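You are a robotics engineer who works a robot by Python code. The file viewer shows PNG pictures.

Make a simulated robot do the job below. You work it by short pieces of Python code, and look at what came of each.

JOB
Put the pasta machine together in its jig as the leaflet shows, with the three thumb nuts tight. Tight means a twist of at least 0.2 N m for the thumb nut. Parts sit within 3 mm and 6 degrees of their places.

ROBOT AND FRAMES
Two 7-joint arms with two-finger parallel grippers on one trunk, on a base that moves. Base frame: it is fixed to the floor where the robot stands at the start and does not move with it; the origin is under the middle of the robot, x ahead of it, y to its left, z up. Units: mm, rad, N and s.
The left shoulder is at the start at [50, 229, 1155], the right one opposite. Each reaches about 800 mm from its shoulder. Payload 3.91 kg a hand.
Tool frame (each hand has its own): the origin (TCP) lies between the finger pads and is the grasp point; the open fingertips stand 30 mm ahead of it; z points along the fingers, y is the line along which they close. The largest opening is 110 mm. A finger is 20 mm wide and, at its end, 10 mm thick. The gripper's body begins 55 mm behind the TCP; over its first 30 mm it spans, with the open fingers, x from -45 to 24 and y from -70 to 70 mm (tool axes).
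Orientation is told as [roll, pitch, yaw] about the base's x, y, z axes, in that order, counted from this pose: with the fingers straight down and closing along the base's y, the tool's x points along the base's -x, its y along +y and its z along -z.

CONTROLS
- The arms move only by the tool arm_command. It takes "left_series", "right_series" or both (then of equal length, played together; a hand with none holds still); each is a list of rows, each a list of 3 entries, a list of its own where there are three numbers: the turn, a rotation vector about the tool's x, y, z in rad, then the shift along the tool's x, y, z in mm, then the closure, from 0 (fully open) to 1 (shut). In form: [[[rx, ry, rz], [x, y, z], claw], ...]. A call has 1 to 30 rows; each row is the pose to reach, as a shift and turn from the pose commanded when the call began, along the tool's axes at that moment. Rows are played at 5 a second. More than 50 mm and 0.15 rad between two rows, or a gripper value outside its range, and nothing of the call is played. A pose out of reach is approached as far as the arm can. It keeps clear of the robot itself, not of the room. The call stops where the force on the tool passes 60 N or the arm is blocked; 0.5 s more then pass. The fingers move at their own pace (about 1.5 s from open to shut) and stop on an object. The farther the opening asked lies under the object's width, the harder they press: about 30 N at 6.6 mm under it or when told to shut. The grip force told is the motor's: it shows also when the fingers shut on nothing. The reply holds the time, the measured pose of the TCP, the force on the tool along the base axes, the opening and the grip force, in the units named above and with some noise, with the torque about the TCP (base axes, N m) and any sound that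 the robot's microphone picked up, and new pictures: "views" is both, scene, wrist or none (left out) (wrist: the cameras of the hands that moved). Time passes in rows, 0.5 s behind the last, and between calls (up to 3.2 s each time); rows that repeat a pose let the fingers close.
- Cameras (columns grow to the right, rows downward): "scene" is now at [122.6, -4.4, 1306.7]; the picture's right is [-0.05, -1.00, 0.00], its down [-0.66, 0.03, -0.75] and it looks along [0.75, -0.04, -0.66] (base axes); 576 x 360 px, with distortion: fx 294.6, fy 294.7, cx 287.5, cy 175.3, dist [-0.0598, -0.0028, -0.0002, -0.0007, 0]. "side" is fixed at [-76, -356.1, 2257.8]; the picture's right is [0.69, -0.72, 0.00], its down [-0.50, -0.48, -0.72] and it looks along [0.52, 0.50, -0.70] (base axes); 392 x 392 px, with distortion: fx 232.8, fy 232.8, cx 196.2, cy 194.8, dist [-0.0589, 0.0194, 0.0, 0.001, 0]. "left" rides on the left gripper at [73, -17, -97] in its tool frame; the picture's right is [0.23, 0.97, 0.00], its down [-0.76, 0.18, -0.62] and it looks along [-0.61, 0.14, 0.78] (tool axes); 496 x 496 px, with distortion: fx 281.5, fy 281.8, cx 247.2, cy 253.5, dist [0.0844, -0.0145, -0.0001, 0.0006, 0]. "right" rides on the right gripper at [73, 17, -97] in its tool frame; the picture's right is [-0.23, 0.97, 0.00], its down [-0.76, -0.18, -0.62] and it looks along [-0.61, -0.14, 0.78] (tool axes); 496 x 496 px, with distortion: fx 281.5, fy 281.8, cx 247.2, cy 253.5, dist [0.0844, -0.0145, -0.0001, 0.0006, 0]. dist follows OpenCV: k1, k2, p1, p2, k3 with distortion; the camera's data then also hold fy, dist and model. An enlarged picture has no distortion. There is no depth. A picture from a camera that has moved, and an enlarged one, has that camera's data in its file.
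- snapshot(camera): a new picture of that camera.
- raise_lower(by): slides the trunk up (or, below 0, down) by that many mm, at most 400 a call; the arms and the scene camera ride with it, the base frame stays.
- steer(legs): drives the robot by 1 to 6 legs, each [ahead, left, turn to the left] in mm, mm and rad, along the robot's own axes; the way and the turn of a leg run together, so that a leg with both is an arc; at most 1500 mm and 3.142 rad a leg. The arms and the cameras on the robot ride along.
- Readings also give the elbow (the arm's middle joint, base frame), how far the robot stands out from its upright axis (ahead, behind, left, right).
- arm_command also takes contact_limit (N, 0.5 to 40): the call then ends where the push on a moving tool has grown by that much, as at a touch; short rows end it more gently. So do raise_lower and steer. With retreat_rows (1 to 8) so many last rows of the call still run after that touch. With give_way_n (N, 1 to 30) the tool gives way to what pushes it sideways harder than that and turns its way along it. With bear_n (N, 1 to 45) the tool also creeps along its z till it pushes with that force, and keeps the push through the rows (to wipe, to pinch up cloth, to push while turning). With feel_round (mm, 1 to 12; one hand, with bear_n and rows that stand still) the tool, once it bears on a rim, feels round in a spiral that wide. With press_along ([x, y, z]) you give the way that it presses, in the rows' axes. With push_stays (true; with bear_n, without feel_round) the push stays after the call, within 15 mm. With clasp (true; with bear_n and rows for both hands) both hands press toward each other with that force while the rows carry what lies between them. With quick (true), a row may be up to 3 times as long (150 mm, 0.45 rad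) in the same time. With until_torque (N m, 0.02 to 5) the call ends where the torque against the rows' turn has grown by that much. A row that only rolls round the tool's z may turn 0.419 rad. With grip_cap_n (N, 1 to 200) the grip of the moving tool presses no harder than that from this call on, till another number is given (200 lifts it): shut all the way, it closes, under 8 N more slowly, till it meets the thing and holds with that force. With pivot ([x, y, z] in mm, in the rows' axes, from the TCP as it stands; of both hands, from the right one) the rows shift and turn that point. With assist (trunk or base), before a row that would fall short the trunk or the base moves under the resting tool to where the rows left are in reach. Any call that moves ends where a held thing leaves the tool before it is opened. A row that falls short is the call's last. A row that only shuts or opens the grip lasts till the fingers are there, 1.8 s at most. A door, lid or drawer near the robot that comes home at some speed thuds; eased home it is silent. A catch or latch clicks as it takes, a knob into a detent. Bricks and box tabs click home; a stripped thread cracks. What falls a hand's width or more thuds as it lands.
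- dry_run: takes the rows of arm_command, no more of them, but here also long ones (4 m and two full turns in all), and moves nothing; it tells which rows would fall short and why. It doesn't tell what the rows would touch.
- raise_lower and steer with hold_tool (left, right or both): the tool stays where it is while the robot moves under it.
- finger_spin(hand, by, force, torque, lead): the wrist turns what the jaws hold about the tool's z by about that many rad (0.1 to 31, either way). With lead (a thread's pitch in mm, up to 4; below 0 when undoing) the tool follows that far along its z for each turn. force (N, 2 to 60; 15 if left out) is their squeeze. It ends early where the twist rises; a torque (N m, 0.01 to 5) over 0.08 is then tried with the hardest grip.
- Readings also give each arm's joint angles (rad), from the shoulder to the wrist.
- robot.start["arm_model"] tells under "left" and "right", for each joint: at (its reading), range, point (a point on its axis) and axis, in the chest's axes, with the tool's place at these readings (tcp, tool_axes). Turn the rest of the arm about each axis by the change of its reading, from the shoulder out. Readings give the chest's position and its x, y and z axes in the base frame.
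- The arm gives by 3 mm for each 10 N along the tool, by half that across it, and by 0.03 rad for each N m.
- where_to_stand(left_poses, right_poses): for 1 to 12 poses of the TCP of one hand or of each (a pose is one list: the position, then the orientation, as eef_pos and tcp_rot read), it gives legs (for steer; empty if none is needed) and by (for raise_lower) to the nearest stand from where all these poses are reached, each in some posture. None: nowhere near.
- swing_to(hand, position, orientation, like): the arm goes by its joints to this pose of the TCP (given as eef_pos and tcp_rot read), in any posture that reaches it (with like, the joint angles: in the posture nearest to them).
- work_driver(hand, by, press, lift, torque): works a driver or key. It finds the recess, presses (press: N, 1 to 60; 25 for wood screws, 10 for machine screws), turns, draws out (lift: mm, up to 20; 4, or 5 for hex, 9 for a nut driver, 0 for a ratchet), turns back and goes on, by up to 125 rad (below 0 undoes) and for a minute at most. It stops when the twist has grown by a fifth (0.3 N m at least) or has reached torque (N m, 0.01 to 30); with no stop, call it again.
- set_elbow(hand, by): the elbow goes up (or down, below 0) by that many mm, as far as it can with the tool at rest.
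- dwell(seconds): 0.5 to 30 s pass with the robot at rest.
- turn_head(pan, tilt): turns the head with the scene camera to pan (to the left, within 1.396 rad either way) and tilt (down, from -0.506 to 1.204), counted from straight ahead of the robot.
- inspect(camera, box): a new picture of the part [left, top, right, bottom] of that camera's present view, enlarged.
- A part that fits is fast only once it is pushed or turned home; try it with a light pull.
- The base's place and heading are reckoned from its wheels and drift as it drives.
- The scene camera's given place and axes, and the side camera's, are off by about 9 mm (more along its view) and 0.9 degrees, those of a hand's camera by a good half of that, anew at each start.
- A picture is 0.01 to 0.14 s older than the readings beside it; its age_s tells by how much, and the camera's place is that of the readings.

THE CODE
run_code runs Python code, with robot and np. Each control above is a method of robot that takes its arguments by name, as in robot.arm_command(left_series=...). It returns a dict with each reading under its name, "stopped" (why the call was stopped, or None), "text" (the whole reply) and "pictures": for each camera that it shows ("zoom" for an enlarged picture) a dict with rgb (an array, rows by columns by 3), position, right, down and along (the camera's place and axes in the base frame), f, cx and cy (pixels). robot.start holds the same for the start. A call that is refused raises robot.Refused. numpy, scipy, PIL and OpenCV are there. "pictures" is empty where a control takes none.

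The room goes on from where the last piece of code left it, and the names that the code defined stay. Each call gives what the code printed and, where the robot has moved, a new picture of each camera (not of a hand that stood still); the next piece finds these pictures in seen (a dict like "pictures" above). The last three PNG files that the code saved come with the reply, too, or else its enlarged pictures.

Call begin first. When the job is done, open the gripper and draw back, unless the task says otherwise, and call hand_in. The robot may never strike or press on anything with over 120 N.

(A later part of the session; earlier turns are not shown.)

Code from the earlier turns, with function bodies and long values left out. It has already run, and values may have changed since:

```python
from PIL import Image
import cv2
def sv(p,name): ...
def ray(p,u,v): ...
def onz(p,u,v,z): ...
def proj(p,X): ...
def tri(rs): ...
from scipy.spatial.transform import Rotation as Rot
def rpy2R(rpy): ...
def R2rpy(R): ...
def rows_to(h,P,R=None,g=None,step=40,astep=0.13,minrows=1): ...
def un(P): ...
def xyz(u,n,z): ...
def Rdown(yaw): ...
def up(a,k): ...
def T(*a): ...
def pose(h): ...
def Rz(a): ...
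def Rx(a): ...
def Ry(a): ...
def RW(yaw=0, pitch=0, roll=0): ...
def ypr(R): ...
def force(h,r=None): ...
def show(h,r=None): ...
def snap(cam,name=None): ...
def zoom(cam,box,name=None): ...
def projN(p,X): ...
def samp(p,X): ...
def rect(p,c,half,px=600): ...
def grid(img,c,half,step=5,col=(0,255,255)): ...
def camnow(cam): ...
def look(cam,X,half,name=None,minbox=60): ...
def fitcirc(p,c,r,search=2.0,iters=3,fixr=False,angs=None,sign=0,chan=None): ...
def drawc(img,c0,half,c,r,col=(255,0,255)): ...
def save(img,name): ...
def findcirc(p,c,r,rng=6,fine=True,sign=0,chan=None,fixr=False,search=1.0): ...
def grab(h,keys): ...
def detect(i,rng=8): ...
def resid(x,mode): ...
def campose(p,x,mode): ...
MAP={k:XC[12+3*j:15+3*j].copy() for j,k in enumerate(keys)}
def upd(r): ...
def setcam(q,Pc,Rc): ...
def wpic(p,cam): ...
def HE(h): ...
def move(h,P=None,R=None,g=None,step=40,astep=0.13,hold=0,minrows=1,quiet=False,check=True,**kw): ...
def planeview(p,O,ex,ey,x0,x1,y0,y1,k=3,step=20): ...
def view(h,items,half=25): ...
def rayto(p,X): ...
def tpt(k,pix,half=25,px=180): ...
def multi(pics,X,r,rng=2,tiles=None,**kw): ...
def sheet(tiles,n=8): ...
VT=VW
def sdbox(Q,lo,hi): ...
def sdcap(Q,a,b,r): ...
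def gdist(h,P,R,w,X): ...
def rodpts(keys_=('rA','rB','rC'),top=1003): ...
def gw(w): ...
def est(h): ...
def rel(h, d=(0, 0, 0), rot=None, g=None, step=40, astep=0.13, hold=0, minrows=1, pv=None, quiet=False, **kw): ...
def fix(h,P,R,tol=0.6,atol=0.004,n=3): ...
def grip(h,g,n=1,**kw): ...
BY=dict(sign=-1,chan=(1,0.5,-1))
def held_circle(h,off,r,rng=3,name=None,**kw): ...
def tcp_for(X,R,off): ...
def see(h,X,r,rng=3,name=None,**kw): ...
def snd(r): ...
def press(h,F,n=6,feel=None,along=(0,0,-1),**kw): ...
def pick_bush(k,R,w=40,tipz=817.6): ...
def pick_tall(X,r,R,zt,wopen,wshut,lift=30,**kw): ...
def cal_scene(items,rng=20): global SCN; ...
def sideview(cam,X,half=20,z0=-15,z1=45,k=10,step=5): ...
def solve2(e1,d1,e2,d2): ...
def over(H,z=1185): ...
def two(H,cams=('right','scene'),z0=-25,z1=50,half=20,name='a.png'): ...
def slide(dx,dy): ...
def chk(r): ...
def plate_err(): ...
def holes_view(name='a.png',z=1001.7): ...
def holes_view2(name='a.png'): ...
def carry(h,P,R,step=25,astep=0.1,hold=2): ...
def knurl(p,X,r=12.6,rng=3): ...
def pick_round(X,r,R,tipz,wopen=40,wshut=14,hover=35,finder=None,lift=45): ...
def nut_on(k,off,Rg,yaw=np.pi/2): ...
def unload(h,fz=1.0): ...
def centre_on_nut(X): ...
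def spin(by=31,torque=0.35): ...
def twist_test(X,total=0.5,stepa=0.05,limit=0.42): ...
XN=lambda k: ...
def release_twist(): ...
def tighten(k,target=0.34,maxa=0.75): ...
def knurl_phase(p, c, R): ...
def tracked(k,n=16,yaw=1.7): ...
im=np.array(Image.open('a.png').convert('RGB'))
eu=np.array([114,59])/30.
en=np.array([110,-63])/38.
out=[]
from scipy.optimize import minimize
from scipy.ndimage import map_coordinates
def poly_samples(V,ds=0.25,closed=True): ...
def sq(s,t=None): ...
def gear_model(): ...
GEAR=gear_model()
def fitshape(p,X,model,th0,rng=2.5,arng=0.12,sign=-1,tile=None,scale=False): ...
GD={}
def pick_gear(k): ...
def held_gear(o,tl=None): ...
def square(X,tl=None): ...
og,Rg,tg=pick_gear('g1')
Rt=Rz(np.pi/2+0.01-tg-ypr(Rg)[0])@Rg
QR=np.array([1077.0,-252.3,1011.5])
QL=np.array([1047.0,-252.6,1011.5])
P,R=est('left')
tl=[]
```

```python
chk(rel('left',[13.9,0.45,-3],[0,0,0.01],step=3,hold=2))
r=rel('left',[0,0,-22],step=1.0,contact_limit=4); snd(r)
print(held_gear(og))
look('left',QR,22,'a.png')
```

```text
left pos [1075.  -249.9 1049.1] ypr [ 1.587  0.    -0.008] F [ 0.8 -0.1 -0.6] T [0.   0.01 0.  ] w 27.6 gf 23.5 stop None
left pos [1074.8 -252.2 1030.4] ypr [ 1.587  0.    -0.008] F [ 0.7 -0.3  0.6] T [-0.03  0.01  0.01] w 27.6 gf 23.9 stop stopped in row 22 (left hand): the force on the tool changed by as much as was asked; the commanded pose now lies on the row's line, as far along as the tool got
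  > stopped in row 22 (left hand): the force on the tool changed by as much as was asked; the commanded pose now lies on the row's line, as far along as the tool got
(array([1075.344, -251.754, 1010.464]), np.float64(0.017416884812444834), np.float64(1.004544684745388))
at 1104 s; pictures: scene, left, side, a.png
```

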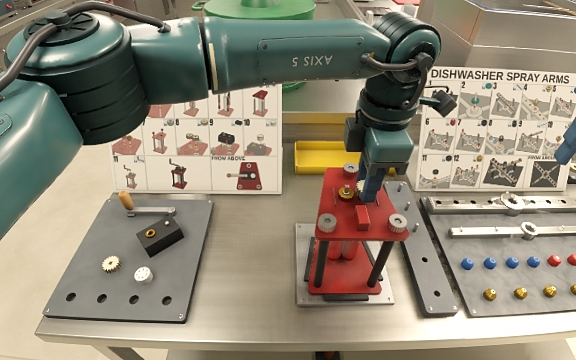

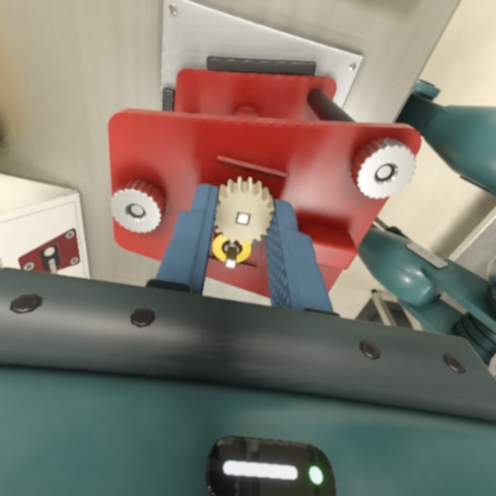

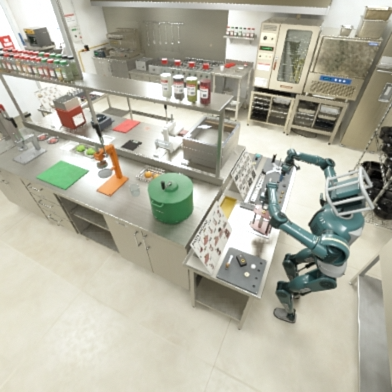

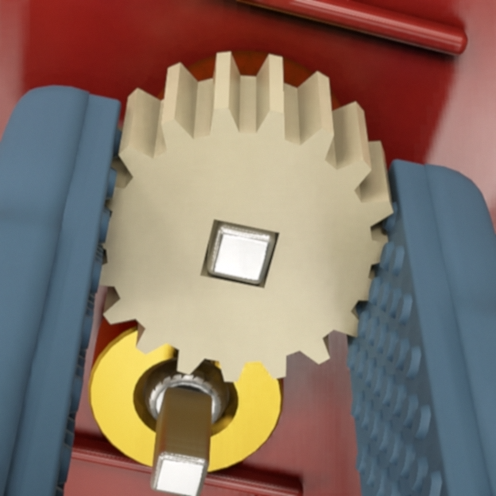

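```python
r=press('left',6,4)
rel('left',[0,0,1.5],hold=1)
grip('left',gw(37),2)
rel('left',[0,0,65],step=8,contact_limit=5)
move('left',[760,-300,1090],RW(1.6))
og,Rg,tg=pick_gear('g2')
chk(rel('left',[0,0,1090-pose('left')[0][2]],step=25))
Rt=Rz(np.pi/2+0.02-tg-ypr(Rg)[0])@Rg
carry('left',[QL[0],QL[1],1090],Rt)
P,R=est('left'); chk(rel('left',np.array([QL[0]-17,QL[1],1032])-(P+Rt@og),Rot.from_matrix(Rt@R.T).as_rotvec(),step=8,hold=2))
tl=[]; print(held_gear(og,tl)); print(square(QL,tl)); X=QR-[0,0,1]; print(fitshape(look('left',X,24),X,GEAR,0.015,tile=tl,scale=True))
save(sheet(tl,3),'b.png'); print(ypr(est('left')[1]),ypr(Rg))
```

```text
left pos [1074.8 -252.1 1030.1] ypr [ 1.588 -0.006 -0.005] F [-0.4 -2.9  6.7] T [-0.09 -0.    0.  ] w 27.6 gf 23.9 stop None
left pos [1074.9 -252.1 1030.1] ypr [ 1.588 -0.004 -0.005] F [-0.9 -1.7  3.9] T [-0.09 -0.    0.01] w 27.6 gf 23.2 stop None
left pos [1075.2 -251.  1030.4] ypr [ 1.587 -0.004 -0.008] F [0.6 0.7 0. ] T [0.   0.   0.02] w 37.4 gf 0.1 stop None
left pos [1076.3 -249.7 1094.2] ypr [ 1.587 -0.004 -0.009] F [-0.1  0.8 -0.2] T [-0.    0.03  0.03] w 37.4 gf 0.0 stop None
left pos [ 759.5 -300.5 1089.4] ypr [1.597 0.    0.003] F [-0.5  0.3 -0.1] T [0.01 0.03 0.  ] w 37.4 gf 0.2 stop None
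left pos [ 639.1 -302.  1019.2] ypr [ 1.604 -0.002  0.001] F [-0.5 -0.4  0.2] T [ 0.01  0.03 -0.02] w 37.4 gf 0.2 stop None
left pos [ 616.2 -282.8  976.7] ypr [ 3.028 -0.001  0.001] F [ 0.1 -0.5 -0.1] T [ 0.01 -0.   -0.01] w 44.5 gf 0.0 stop None
left pos [ 614.7 -285.9  884.6] ypr [3.026 0.001 0.001] F [-0.2 -0.8 -0.4] T [ 0.01 -0.03  0.03] w 44.5 gf 0.0 stop None
seen [ 614.5 -283.4  827.8]
left pos [ 615.1 -282.9  848.1] ypr [3.026 0.001 0.001] F [0.2 0.4 0.2] T [-0.01  0.   -0.01] w 44.5 gf 0.0 stop None
rel [  0.47  -1.2  -20.5 ] [3.026 0.001 0.   ]
left pos [ 614.4 -285.1  848.2] ypr [3.026 0.001 0.001] F [-0.8 -0.1  0.1] T [ 0.    0.04 -0.02] w 27.3 gf 23.0 stop None
off [ 0.24 -0.18 20.51] [3.026 0.001 0.   ]
left pos [ 615.1 -284.8  859.8] ypr [3.026 0.001 0.001] F [0.6 0.5 0.4] T [ 0.01  0.01 -0.01] w 27.3 gf 23.6 stop None
left pos [ 615.6 -284.3  891.3] ypr [3.026 0.001 0.001] F [-0.2  0.4  0.3] T [-0.   -0.05  0.01] w 27.3 gf 23.4 stop None
held [ 0.2  -0.16 20.51]
angle in hand -0.0005121276736239633
left pos [ 613.9 -284.6 1092.8] ypr [3.026 0.001 0.001] F [-0.2  0.6  0.1] T [-0.02 -0.    0.  ] w 27.3 gf 22.9 stop None
left pos [1049.2 -252.1 1087.4] ypr [ 1.589  0.006 -0.   ] F [-0.7 -0.4  0.7] T [ 0.03 -0.01 -0.01] w 27.3 gf 23.1 stop None
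left pos [1028.8 -253.  1052.7] ypr [ 1.59  -0.005  0.002] F [ 0.1 -0.3 -0.2] T [-0.02 -0.03 -0.01] w 27.3 gf 23.2 stop None
(array([1029.168, -252.955, 1032.705]), np.float64(0.02173489252507188), np.float64(1.0075355035433735))
(array([1045.664, -251.759, 1011.5  ]), np.float64(0.021126080105150446))
(array([1076.557, -250.989, 1010.5  ]), np.float64(0.009145383935347414), np.float64(4.850160847478763), np.float64(1.0064844275950928))
[ 1.591 -0.004  0.001] [3.026 0.001 0.   ]
at 1132 s; pictures: scene, left, side, a.png, b.png
```

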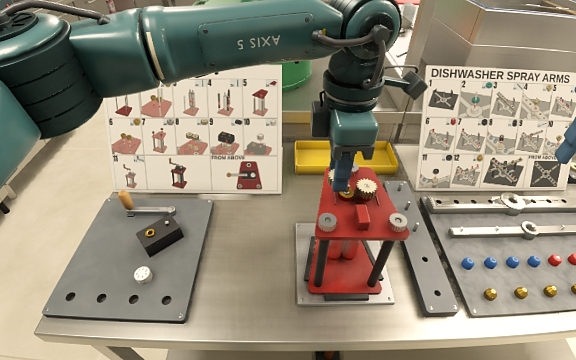

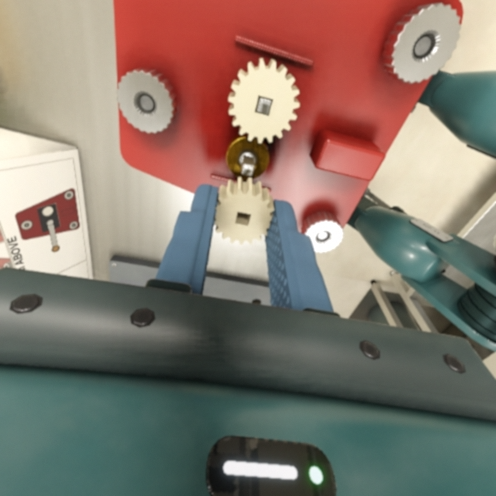

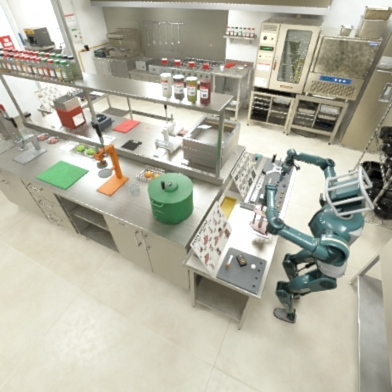

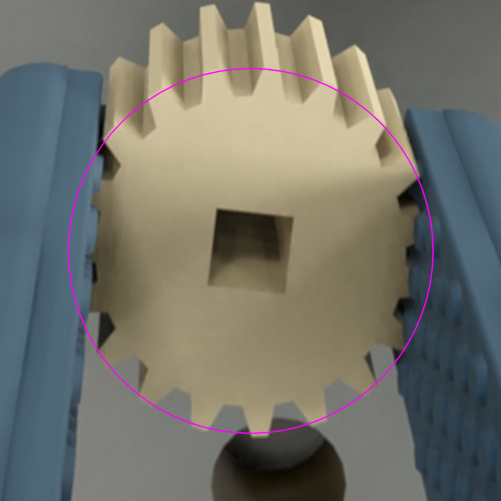

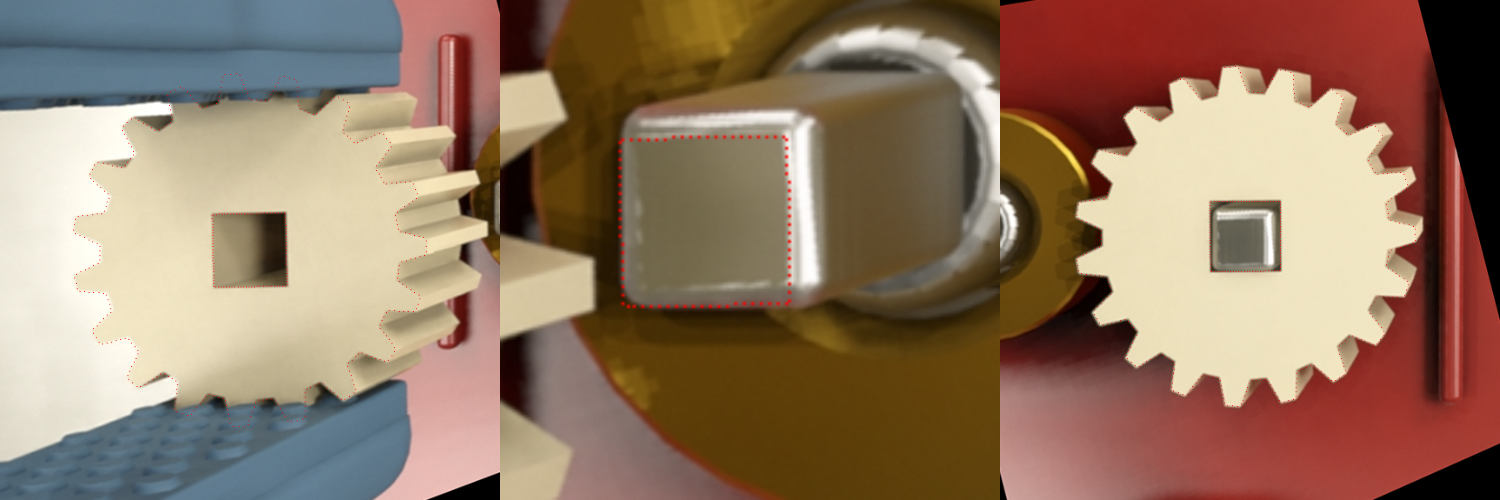

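```python
chk(rel('left',[16.7,1.5,-4],step=3,hold=2))
a=held_gear(og); b=fitshape(look('left',X,24),X,GEAR,0.015,scale=True); print(a,b)
r=rel('left',[0,0,-22],step=1.0,contact_limit=4); snd(r)
print(held_gear(og))
look('left',QL+[15,0,0],36,'a.png')
```

```text
left pos [1047.  -251.3 1048.9] ypr [ 1.59  -0.005  0.002] F [ 1.   0.8 -0.3] T [-0.01 -0.01  0.01] w 27.3 gf 23.4 stop None
(array([1047.364, -251.843, 1028.425]), np.float64(0.02223392126927442), np.float64(1.0058751870703926)) (array([1077.312, -251.316, 1010.5  ]), np.float64(0.008621128269345024), np.float64(4.225088934661206), np.float64(1.0061632946657981))
left pos [1046.5 -252.  1030.4] ypr [ 1.59  -0.005  0.002] F [-0.6 -0.5 -0.2] T [-0.01 -0.02  0.04] w 27.3 gf 23.2 stop stopped in row 22 (left hand): the force on the tool changed by as much as was asked; the commanded pose now lies on the row's line, as far along as the tool got
  > stopped in row 22 (left hand): the force on the tool changed by as much as was asked; the commanded pose now lies on the row's line, as far along as the tool got
(array([1046.191, -252.116, 1010.34 ]), np.float64(0.01992464446075284), np.float64(1.0076325725087845))
at 1138 s; pictures: scene, left, side, a.png
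```

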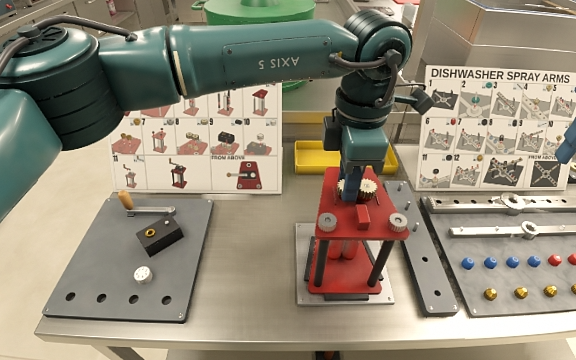

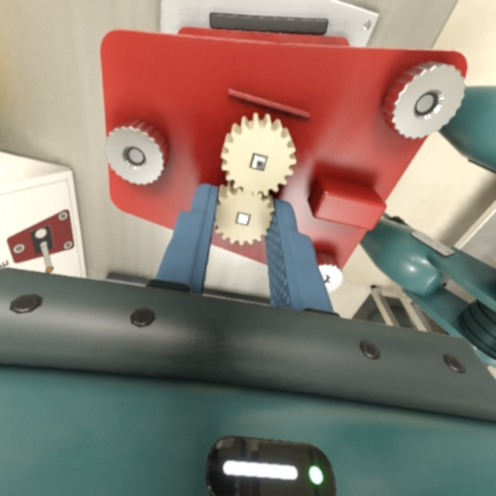

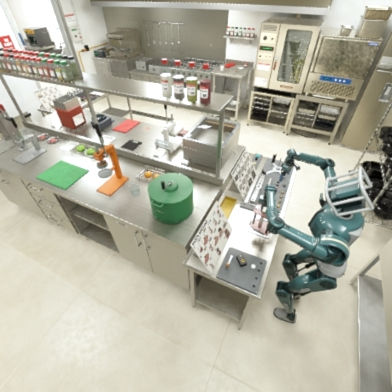

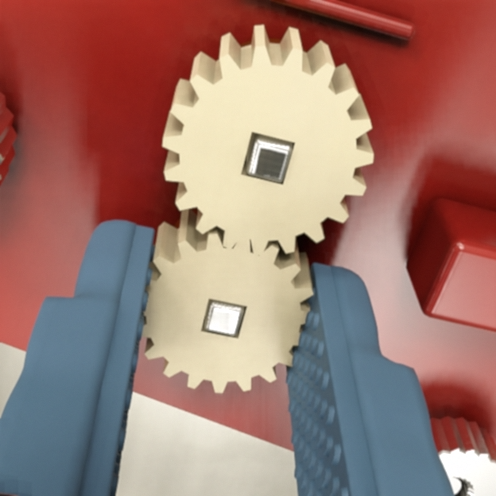

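```python
r=press('left',6,4)
rel('left',[0,0,1.8],hold=1)
grip('left',gw(37),2)
rel('left',[0,0,65],step=8,contact_limit=5)
move('left',[1045,-250,1100],RW(0,-0.15),g=0,hold=2)
X=np.array([1061,-255,991.]);p=look('left',X,60); save(grid(rect(p,X,55,880),X,55,10),'c.png')
for k in 'ABC': print(k,knurl(look('left',XN('r'+k),22),XN('r'+k)) if look('left',XN('r'+k),22) is not None else None)
for Q in(QL,QR): print(fitshape(look('left',Q,24),Q-[0,0,0.5],GEAR,0.015,scale=True))
move('left',[760,-280,1090],RW(0.4))
CC=np.array([695.5,-220.5,850.]); Rc=RW(np.radians(43.5))
move('left',CC+[0,0,90],Rc,g=gw(98),hold=2)
p=look('left',CC,55); save(grid(rect(p,CC,50,1000),CC,50,10),'a.png')
p=look('scene',CC,55); save(grid(rect(p,CC,50,1000),CC,50,10),'b.png')
```

```text
left pos [1046.6 -252.  1030.3] ypr [ 1.59  -0.006  0.   ] F [-0.6 -0.   6.4] T [0.02 0.02 0.01] w 27.3 gf 22.9 stop None
left pos [1046.5 -252.  1030.3] ypr [ 1.591 -0.006  0.   ] F [-0.2 -0.3  1.4] T [-0.01 -0.01  0.02] w 27.3 gf 23.6 stop None
left pos [1046.1 -250.4 1028.5] ypr [ 1.59  -0.005  0.   ] F [ 0.1 -0.  -0.3] T [-0.   -0.01  0.  ] w 37.7 gf 0.1 stop None
left pos [1045.9 -251.4 1092. ] ypr [ 1.591 -0.006  0.   ] F [0.  0.1 1. ] T [ 0.03 -0.02  0.01] w 37.7 gf 0.0 stop None
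left pos [1046.4 -249.  1101.7] ypr [-0.003 -0.15   0.009] F [ 0.1 -0.2  0.4] T [-0.01  0.    0.03] w 109.6 gf 0.1 stop None
A [1011.3 -312.  1004.2]
B [1111.3 -312.  1004.2]
C [1061.3 -198.2 1004.2]
(array([1046.056, -251.727, 1011.   ]), np.float64(0.022812238204232983), np.float64(5.251160677462876), np.float64(0.9956842409380657))
(array([1076.483, -251.311, 1011.   ]), np.float64(0.011262576275554874), np.float64(5.44023157060109), np.float64(0.9934114865282159))
left pos [ 760.2 -282.8 1087.9] ypr [ 0.407 -0.003 -0.003] F [ 0.8 -0.7 -0.1] T [-0.02  0.02  0.01] w 109.6 gf 0.1 stop None
left pos [ 694.7 -219.9  940. ] ypr [ 0.758 -0.001 -0.002] F [-0.1 -0.8  0. ] T [-0.02 -0.01  0.02] w 97.6 gf 0.0 stop None
at 1151 s; pictures: scene, left, side, c.png, a.png, b.png
```

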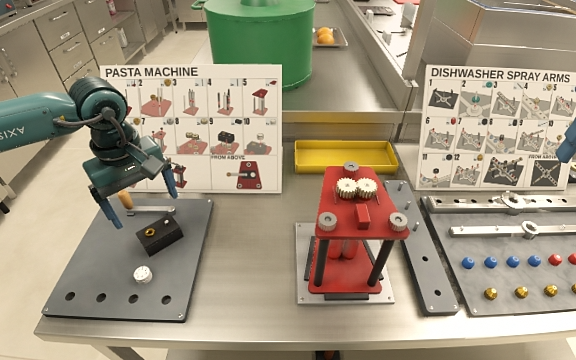

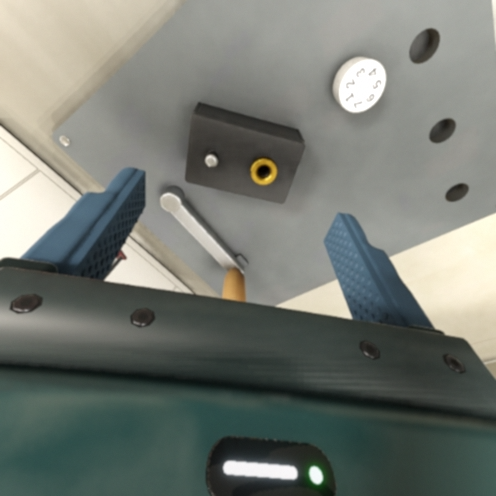

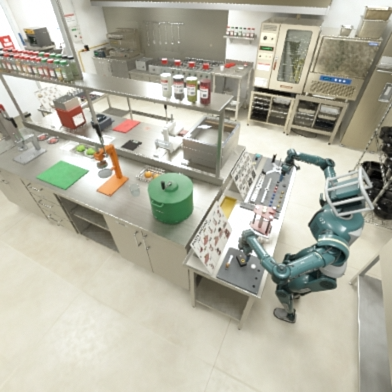

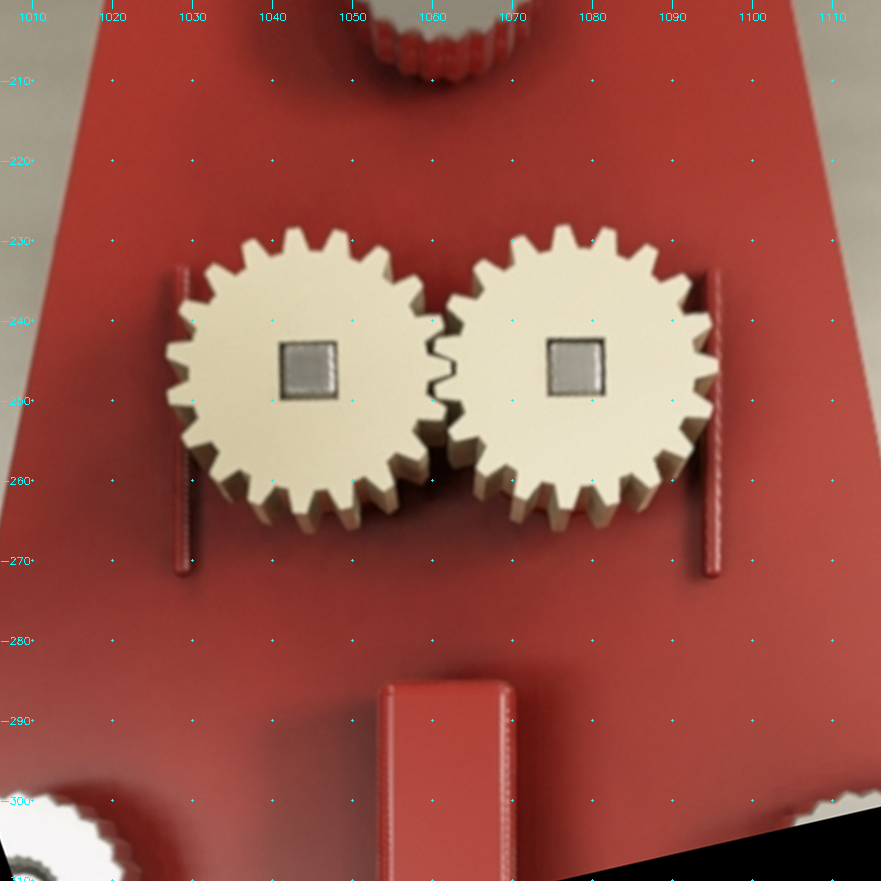

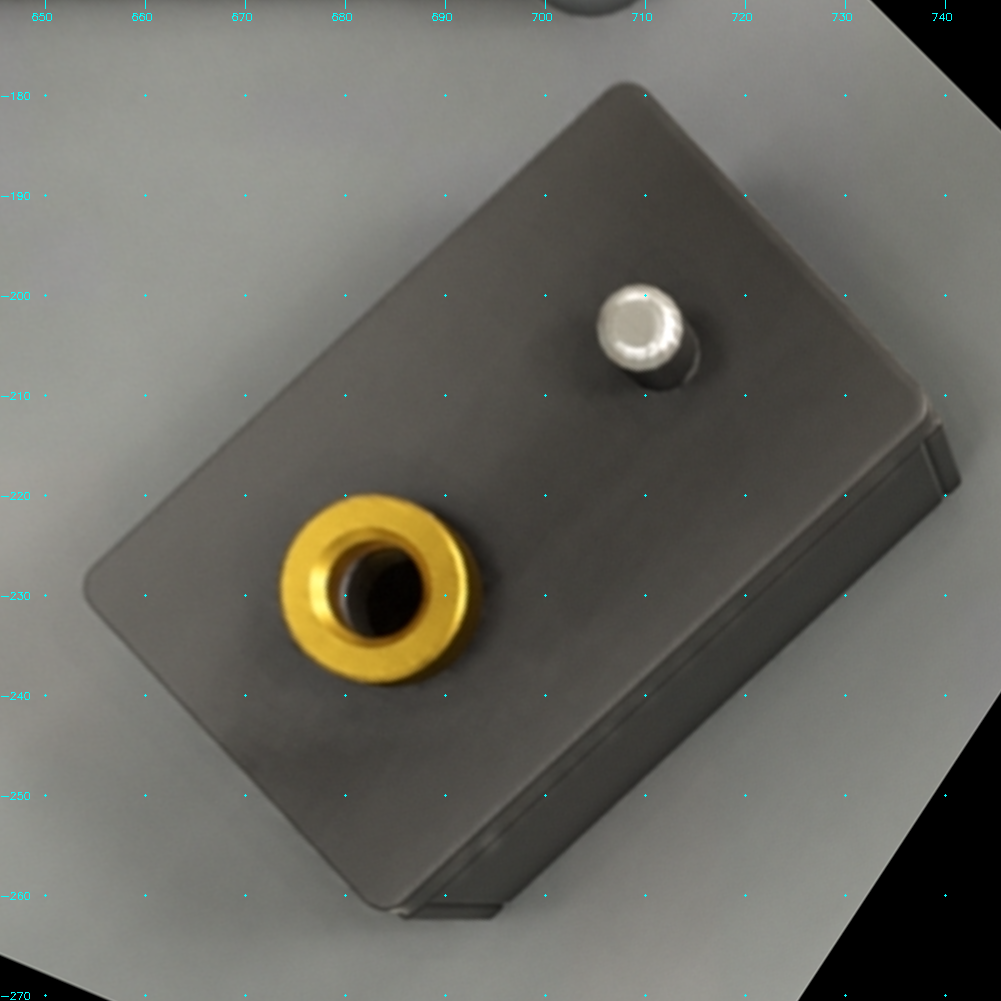

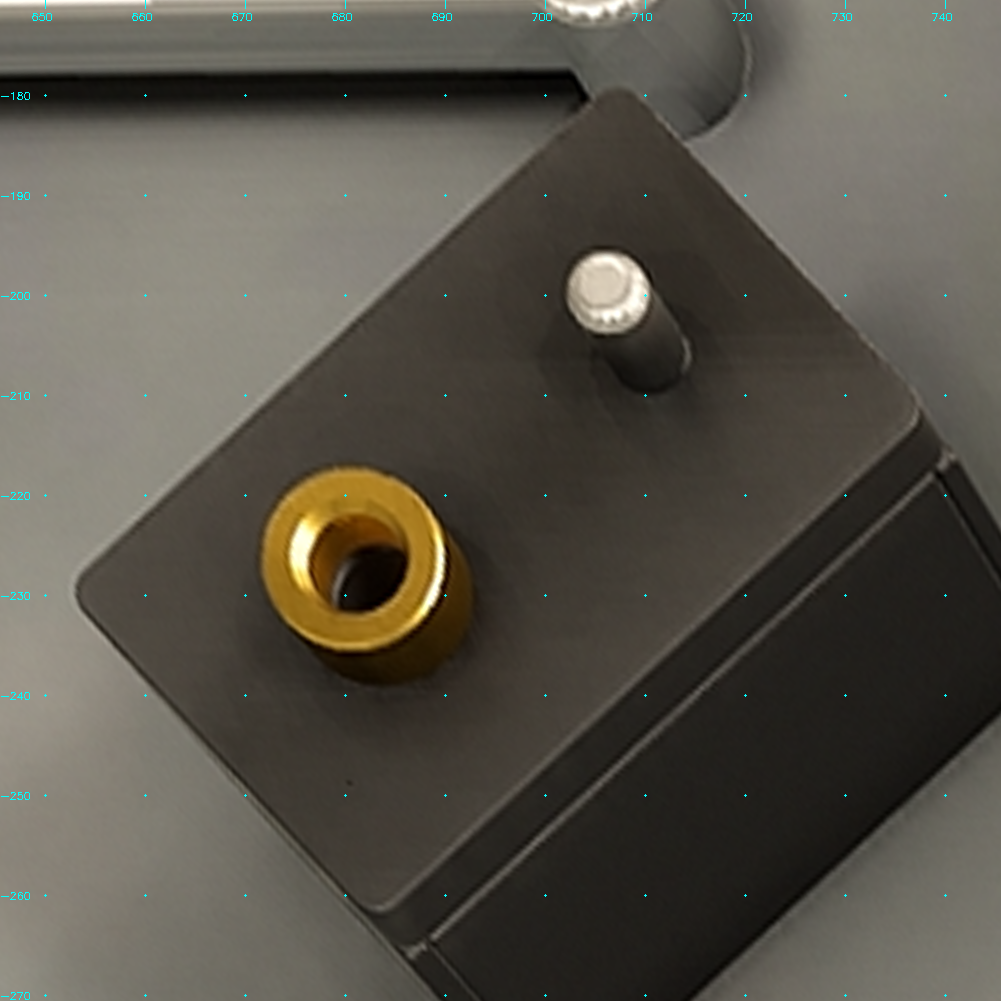

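```python
COV=poly_samples([[36,-23],[38,-21],[38,21],[36,23],[-36,23],[-38,21],[-38,-21],[-36,-23]],0.5)
def cover_pose(X,th,tl=None):
    # centre and angle from the brass bush and the pin
    X=np.array(X,float); e=np.array([np.cos(th),np.sin(th),0])
    B=X-15*e+[0,0,5]; Pn=X+21*e+[0,0,9]
    cb,r1,q1,_=findcirc(look('left',B,16),B,9,3,search=0.6,**BY); cp,r2,q2,_=findcirc(look('left',Pn,10),Pn,4,3,search=0.5,sign=-1,chan=(1,1,1))
    c,t,s=fitshape(look('left',X,50),X,COV,th,rng=2.0,arng=0.03,sign=0,tile=tl)
    print('bush',cb.round(2),round(r1,2),round(q1,2),'pin',cp.round(2),round(r2,2),round(q2,2),'outline',c.round(2),round(t,4),'bush-pin angle',np.arctan2(*(cp-cb)[1::-1]).round(4))
    return c,t,cb,cp
tl=[]; c,t,cb,cp=cover_pose([696,-220,850],np.radians(43.3),tl)
Rc=RW(t); P,R=est('left')
chk(rel('left',[c[0]-P[0],c[1]-P[1],900-P[2]],Rot.from_matrix(Rc@R.T).as_rotvec(),step=10,hold=2))
c,t,cb,cp=cover_pose(c,t,tl); P,R=est('left'); print(c-P,ypr(R))
chk(rel('left',[c[0]-P[0],c[1]-P[1],862-P[2]],Rot.from_matrix(RW(t)@R.T).as_rotvec(),step=4,contact_limit=4,hold=1))
grip('left',gw(64),3)
c,t,cb,cp=cover_pose(c,t,tl); P,Rg=est('left'); oc=Rg.T@(c-P); tc=t-ypr(Rg)[0]; ocb=Rg.T@(cb-P); print(oc,tc,ypr(Rg))
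chk(rel('left',[0,0,15],step=3,contact_limit=15)); chk(rel('left',[0,0,60],step=15,hold=2))
P,R=est('left'); cover_pose(P+R@oc,ypr(R)[0]+tc,tl); print(P+R@oc,P+R@ocb)
save(sheet(tl,2),'a.png')
```

```text
bush [ 684.61 -230.21  855.  ] 9.01 1.0 pin [ 711.51 -206.02  859.  ] 3.98 1.0 outline [ 695.84 -219.97  850.  ] 0.7458 bush-pin angle 0.7325
left pos [ 696.4 -220.5  900.4] ypr [ 0.748 -0.002 -0.001] F [0.7 0.4 0.4] T [-0.03  0.02  0.  ] w 97.6 gf 0.1 stop None
bush [ 684.39 -230.56  855.  ] 9.05 0.96 pin [ 711.49 -206.49  859.  ] 3.98 1.0 outline [ 695.79 -220.43  850.  ] 0.7445 bush-pin angle 0.7262
[ -0.314   0.356 -50.7  ] [ 0.748 -0.002 -0.001]
left pos [ 694.5 -219.6  860.6] ypr [0.739 0.002 0.005] F [-0.3  0.1 -0.1] T [-0.04 -0.02  0.01] w 97.6 gf 0.2 stop None
left pos [ 694.5 -219.6  860.5] ypr [0.739 0.002 0.005] F [ 0.1 -0.1 -0.2] T [-0.02  0.01  0.03] w 75.4 gf 29.9 stop None
bush [ 683.88 -230.3   855.  ] 9.08 0.85 pin [ 711.39 -206.54  859.  ] 3.98 1.0 outline [ 695.6  -220.34  850.  ] 0.7404 bush-pin angle 0.7125
[ 0.843 -0.455 10.761] 0.0006598101207293539 [0.74  0.003 0.005]
left pos [ 696.7 -219.7  877.2] ypr [0.739 0.002 0.005] F [-0.3  0.1 -0.1] T [-0.03 -0.01  0.  ] w 75.4 gf 29.7 stop None
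left pos [ 695.8 -220.5  936.9] ypr [0.739 0.002 0.003] F [ 0.5 -0.5 -0.5] T [-0.01 -0.01  0.01] w 75.4 gf 30.0 stop None
bush [ 684.6  -230.8   931.07] 9.08 0.87 pin [ 712.06 -207.03  935.07] 3.98 1.0 outline [ 696.29 -220.8   926.07] 0.7404 bush-pin angle 0.7134
[ 696.284 -220.83   926.073] [ 684.55  -230.797  931.041]
at 1159 s; pictures: scene, left, side, a.png
```

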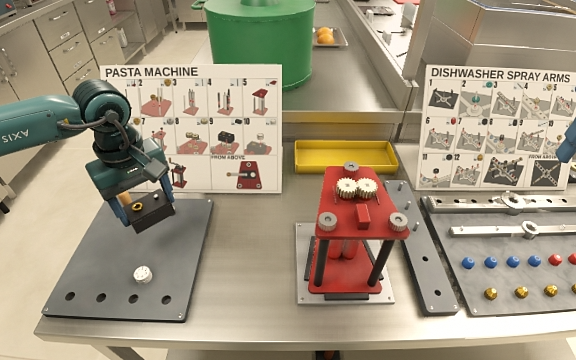

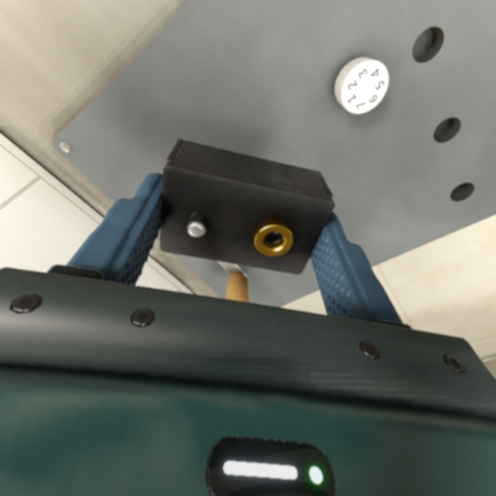

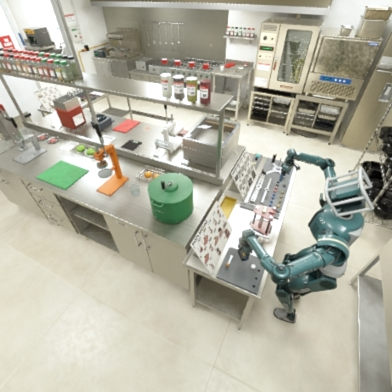

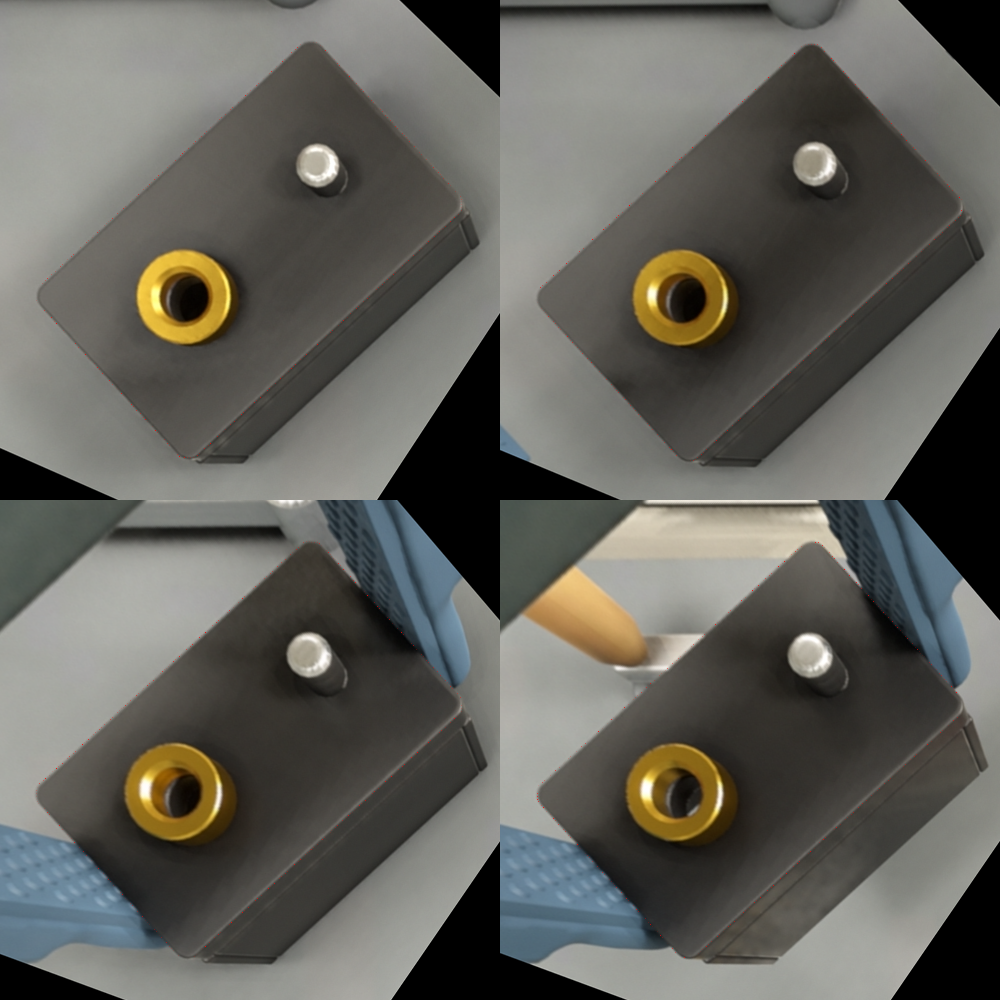

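```python
chk(rel('left',[0,0,1100-pose('left')[0][2]],step=25))
Rt=Rz(0.01-tc-ypr(Rg)[0])@Rg
CT=np.array([1061.9,-252.3,1022.5])
carry('left',[CT[0],CT[1]+25,1100],Rt)
P,R=est('left'); chk(rel('left',CT+[0,25,30]-(P+Rt@oc),Rot.from_matrix(Rt@R.T).as_rotvec(),step=8,hold=2))
def refs():
    a=knurl(look('left',XN('rA'),22),XN('rA')); b=knurl(look('left',XN('rB'),22),XN('rB')); P,R=est('left')
    print('nuts',a,b,'mid',(a+b)/2,'cover',(P+R@oc).round(2),ypr(R)); return (a+b)/2,P+R@oc
m,cc=refs()
X=np.array([1061,-265,991.5]);p=look('left',X,50); save(grid(rect(p,X,40,1120),X,40,5),'a.png')
```

```text
left pos [ 696.3 -220.2 1100.1] ypr [0.739 0.002 0.005] F [ 0.1  0.5 -0.8] T [-0.02 -0.   -0.02] w 75.4 gf 30.2 stop None
left pos [1061.6 -227.2 1099.5] ypr [0.01  0.012 0.005] F [ 0.2 -0.4  0.7] T [0.   0.   0.01] w 75.4 gf 30.1 stop None
left pos [1061.5 -223.7 1063.6] ypr [0.01  0.004 0.007] F [-0.8  0.9 -0.7] T [-0.    0.02 -0.01] w 75.4 gf 30.4 stop None
Traceback (most recent call last):
  File "code20", line 4, in findcirc
    im=rect(p,c,half,px).astype(np.float32)
       ~~~~^^^^^^^^^^^^^
  File "code19", line 16, in rect
    return samp(p,X)
  File "code19", line 11, in samp
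    uv=projN(p,X).astype(np.float32)
       ~~~~~^^^^^
  File "code19", line 3, in projN
    X=np.asarray(X,float)-p['position']
                          ~^^^^^^^^^^^^
TypeError: 'NoneType' object is not subscriptable
at 1166 s; pictures: scene, left, side, 1829_zoom.png
```

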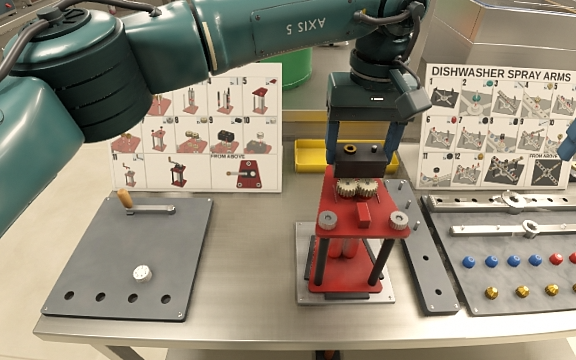

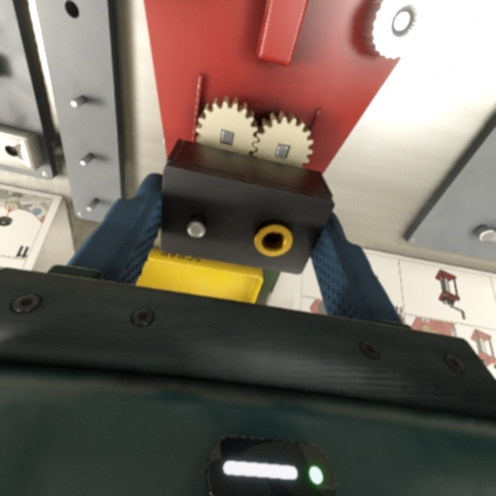

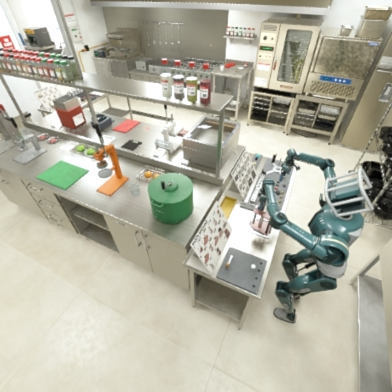

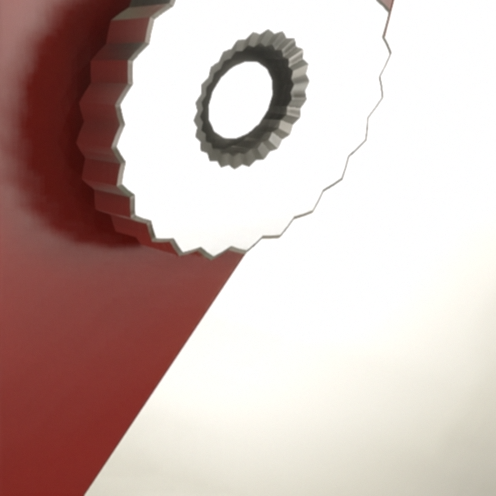

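```python
P,R=est('left'); print('cover',(P+R@oc).round(2),ypr(R))
ra=see('left',[*MAP['rA'][:2],1001.8],3,search=0.5)
out=[]
for X in([1028.8,-270,991.5],[1095,-270,991.5],[1062,-287,1007.5]):
    X=np.array(X,float); out.append(grid(rect(look('left',X,14),X,10,500),X,10,2))
save(np.hstack(out),'a.png')
```

```text
cover [1061.96 -225.4  1053.03] [0.011 0.004 0.006]
see [1011.35 -312.53 1001.8 ] 3.01 1.0 d [-0.95  0.47  0.  ]
at 1166 s; pictures: a.png
```

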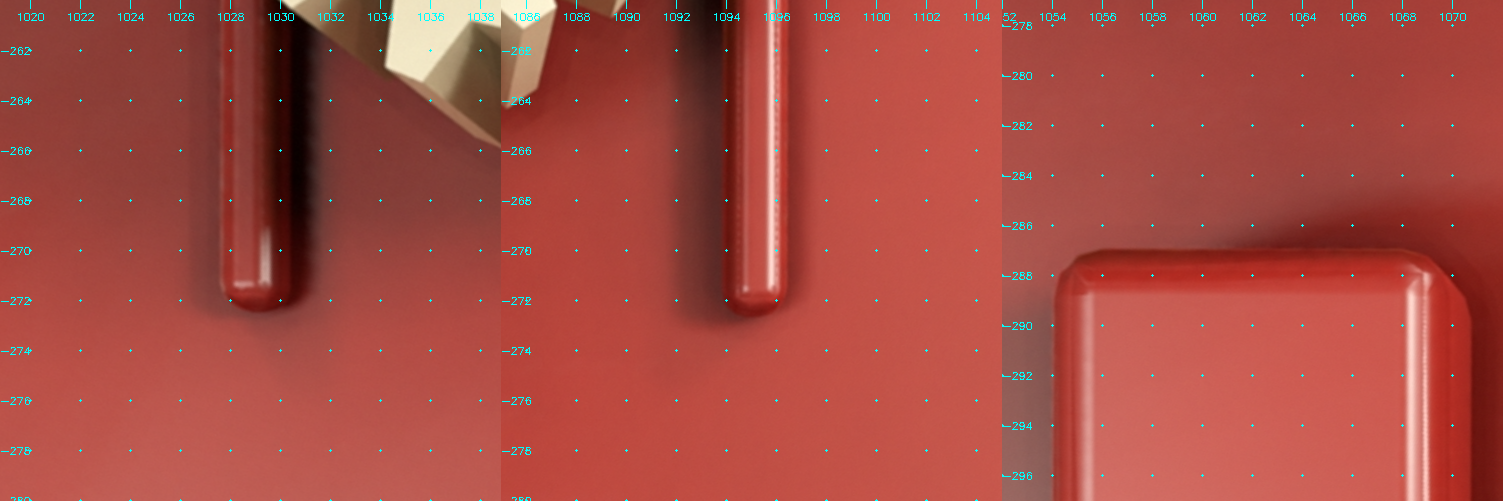

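```python
chk(rel('left',[0,-27.6,0],[0,0,-0.011],step=6,hold=2))
def cov_err():
    ra=see('left',[*MAP['rA'][:2],1001.8],3,search=0.5); P,R=est('left'); d=ra+[50.6,59.5,0]-(P+R@oc); print('d',d.round(2),ypr(R)); return d
d=cov_err()
if np.linalg.norm(d[:2])>0.5: rel('left',[d[0],d[1],0],hold=2,quiet=True); d=cov_err()
chk(rel('left',[0,0,-22],step=1.5,contact_limit=4,hold=1))
d=cov_err()
look('scene',[1062,-262,1000],55,'b.png')
```

```text
left pos [1062.5 -251.6 1063.8] ypr [-0.    -0.006  0.006] F [ 0.6 -0.2 -0.5] T [-0.    0.02  0.  ] w 75.4 gf 30.2 stop None
see [1012.22 -312.14 1001.8 ] 2.99 1.0 d [-0.08  0.86  0.  ]
d [ -0.09   0.6  -51.13] [ 0.    -0.005  0.006]
see [1012.22 -312.23 1001.8 ] 2.99 1.0 d [-0.08  0.77  0.  ]
d [ -0.09   0.49 -51.1 ] [ 0.    -0.005  0.006]
left pos [1062.1 -252.7 1040.5] ypr [-0.    -0.006  0.006] F [-0.   0.6 -0.3] T [-0.01 -0.01  0.02] w 75.4 gf 30.3 stop None
see [1011.31 -312.93 1001.8 ] 2.98 1.0 d [-0.99  0.07  0.  ]
d [ -0.35   0.28 -28.51] [ 0.    -0.005  0.006]
at 1171 s; pictures: scene, left, side, b.png
```

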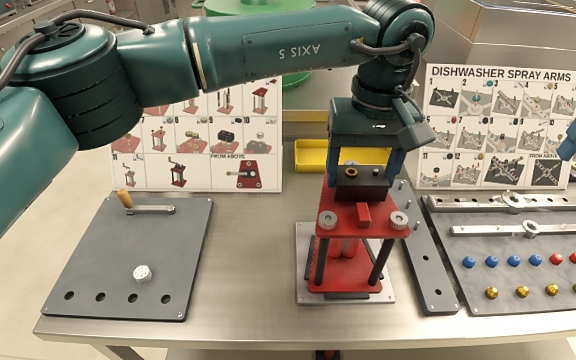

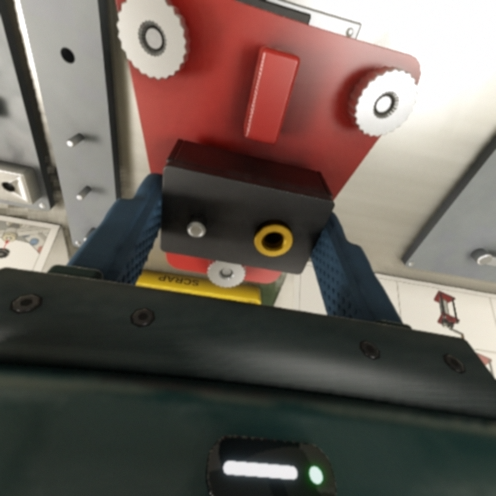

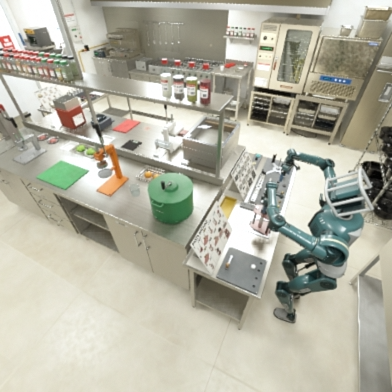

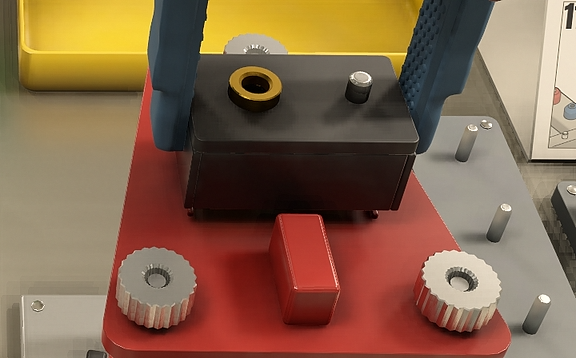

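```python
r=rel('left',[-0.3,0.3,-12],step=1.0,contact_limit=5); snd(r)
d=cov_err(); P,R=est('left'); print(P+R@oc)
look('scene',[1062,-265,995],45,'b.png')
```

```text
left pos [1062.2 -251.9 1035.2] ypr [-0.    -0.004  0.006] F [-0.4  0.3  1.1] T [0.01 0.03 0.02] w 75.4 gf 30.2 stop stopped in row 11 (left hand): the force on the tool changed by as much as was asked; the commanded pose now lies on the row's line, as far along as the tool got
  > stopped in row 11 (left hand): the force on the tool changed by as much as was asked; the commanded pose now lies on the row's line, as far along as the tool got
see [1011.56 -312.59 1001.8 ] 2.98 1.0 d [-0.74  0.41  0.  ]
d [ -0.2   -0.14 -22.72] [-0.    -0.003  0.006]
[1062.358 -252.943 1024.523]
at 1174 s; pictures: scene, left, side, b.png
```

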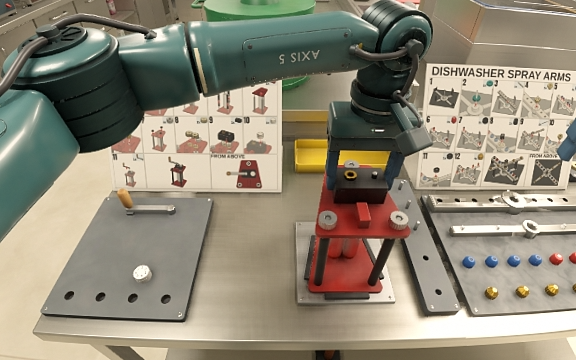

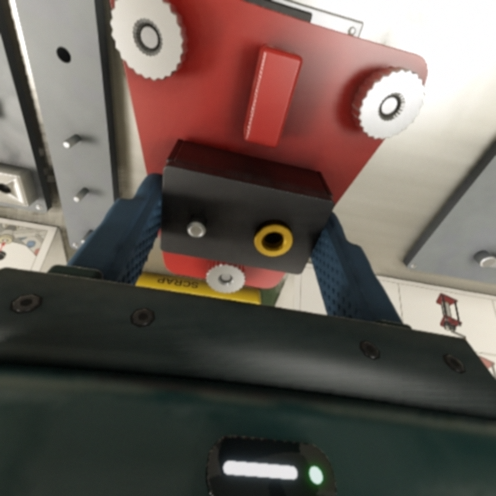

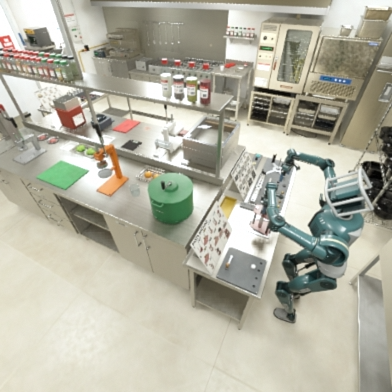

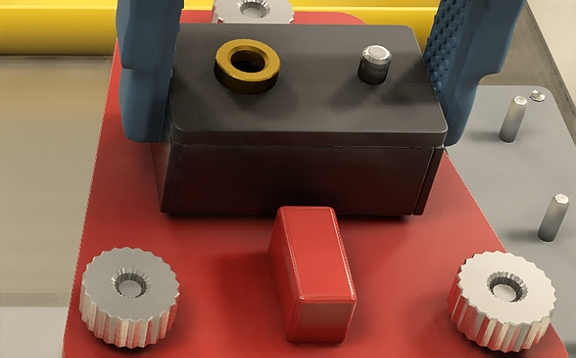

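```python
r=press('left',8,6,feel=2)
d=cov_err(); P,R=est('left'); print(P+R@oc)
look('scene',[1062,-265,995],45,'b.png')
```

```text
left pos [1061.6 -251.5 1032.3] ypr [-0.001  0.001  0.005] F [ 0.4 -3.3 -0.5] T [ 0.05 -0.    0.03] w 75.4 gf 29.9 stop stopped in row 6 (left hand): it sank and bears again, or is held from two sides; the commanded pose is now the measured one
  > the left tool went since the first touch: [-0.5, 0.4, -2.9]
  > heard: snap
  > stopped in row 6 (left hand): it sank and bears again, or is held from two sides; the commanded pose is now the measured one
see [1011.11 -312.6  1001.8 ] 2.99 1.0 d [-1.19  0.4   0.  ]
d [ -0.01  -0.35 -20.24] [-0.002  0.001  0.005]
[1061.712 -252.753 1022.043]
at 1177 s; pictures: scene, left, side, b.png
```

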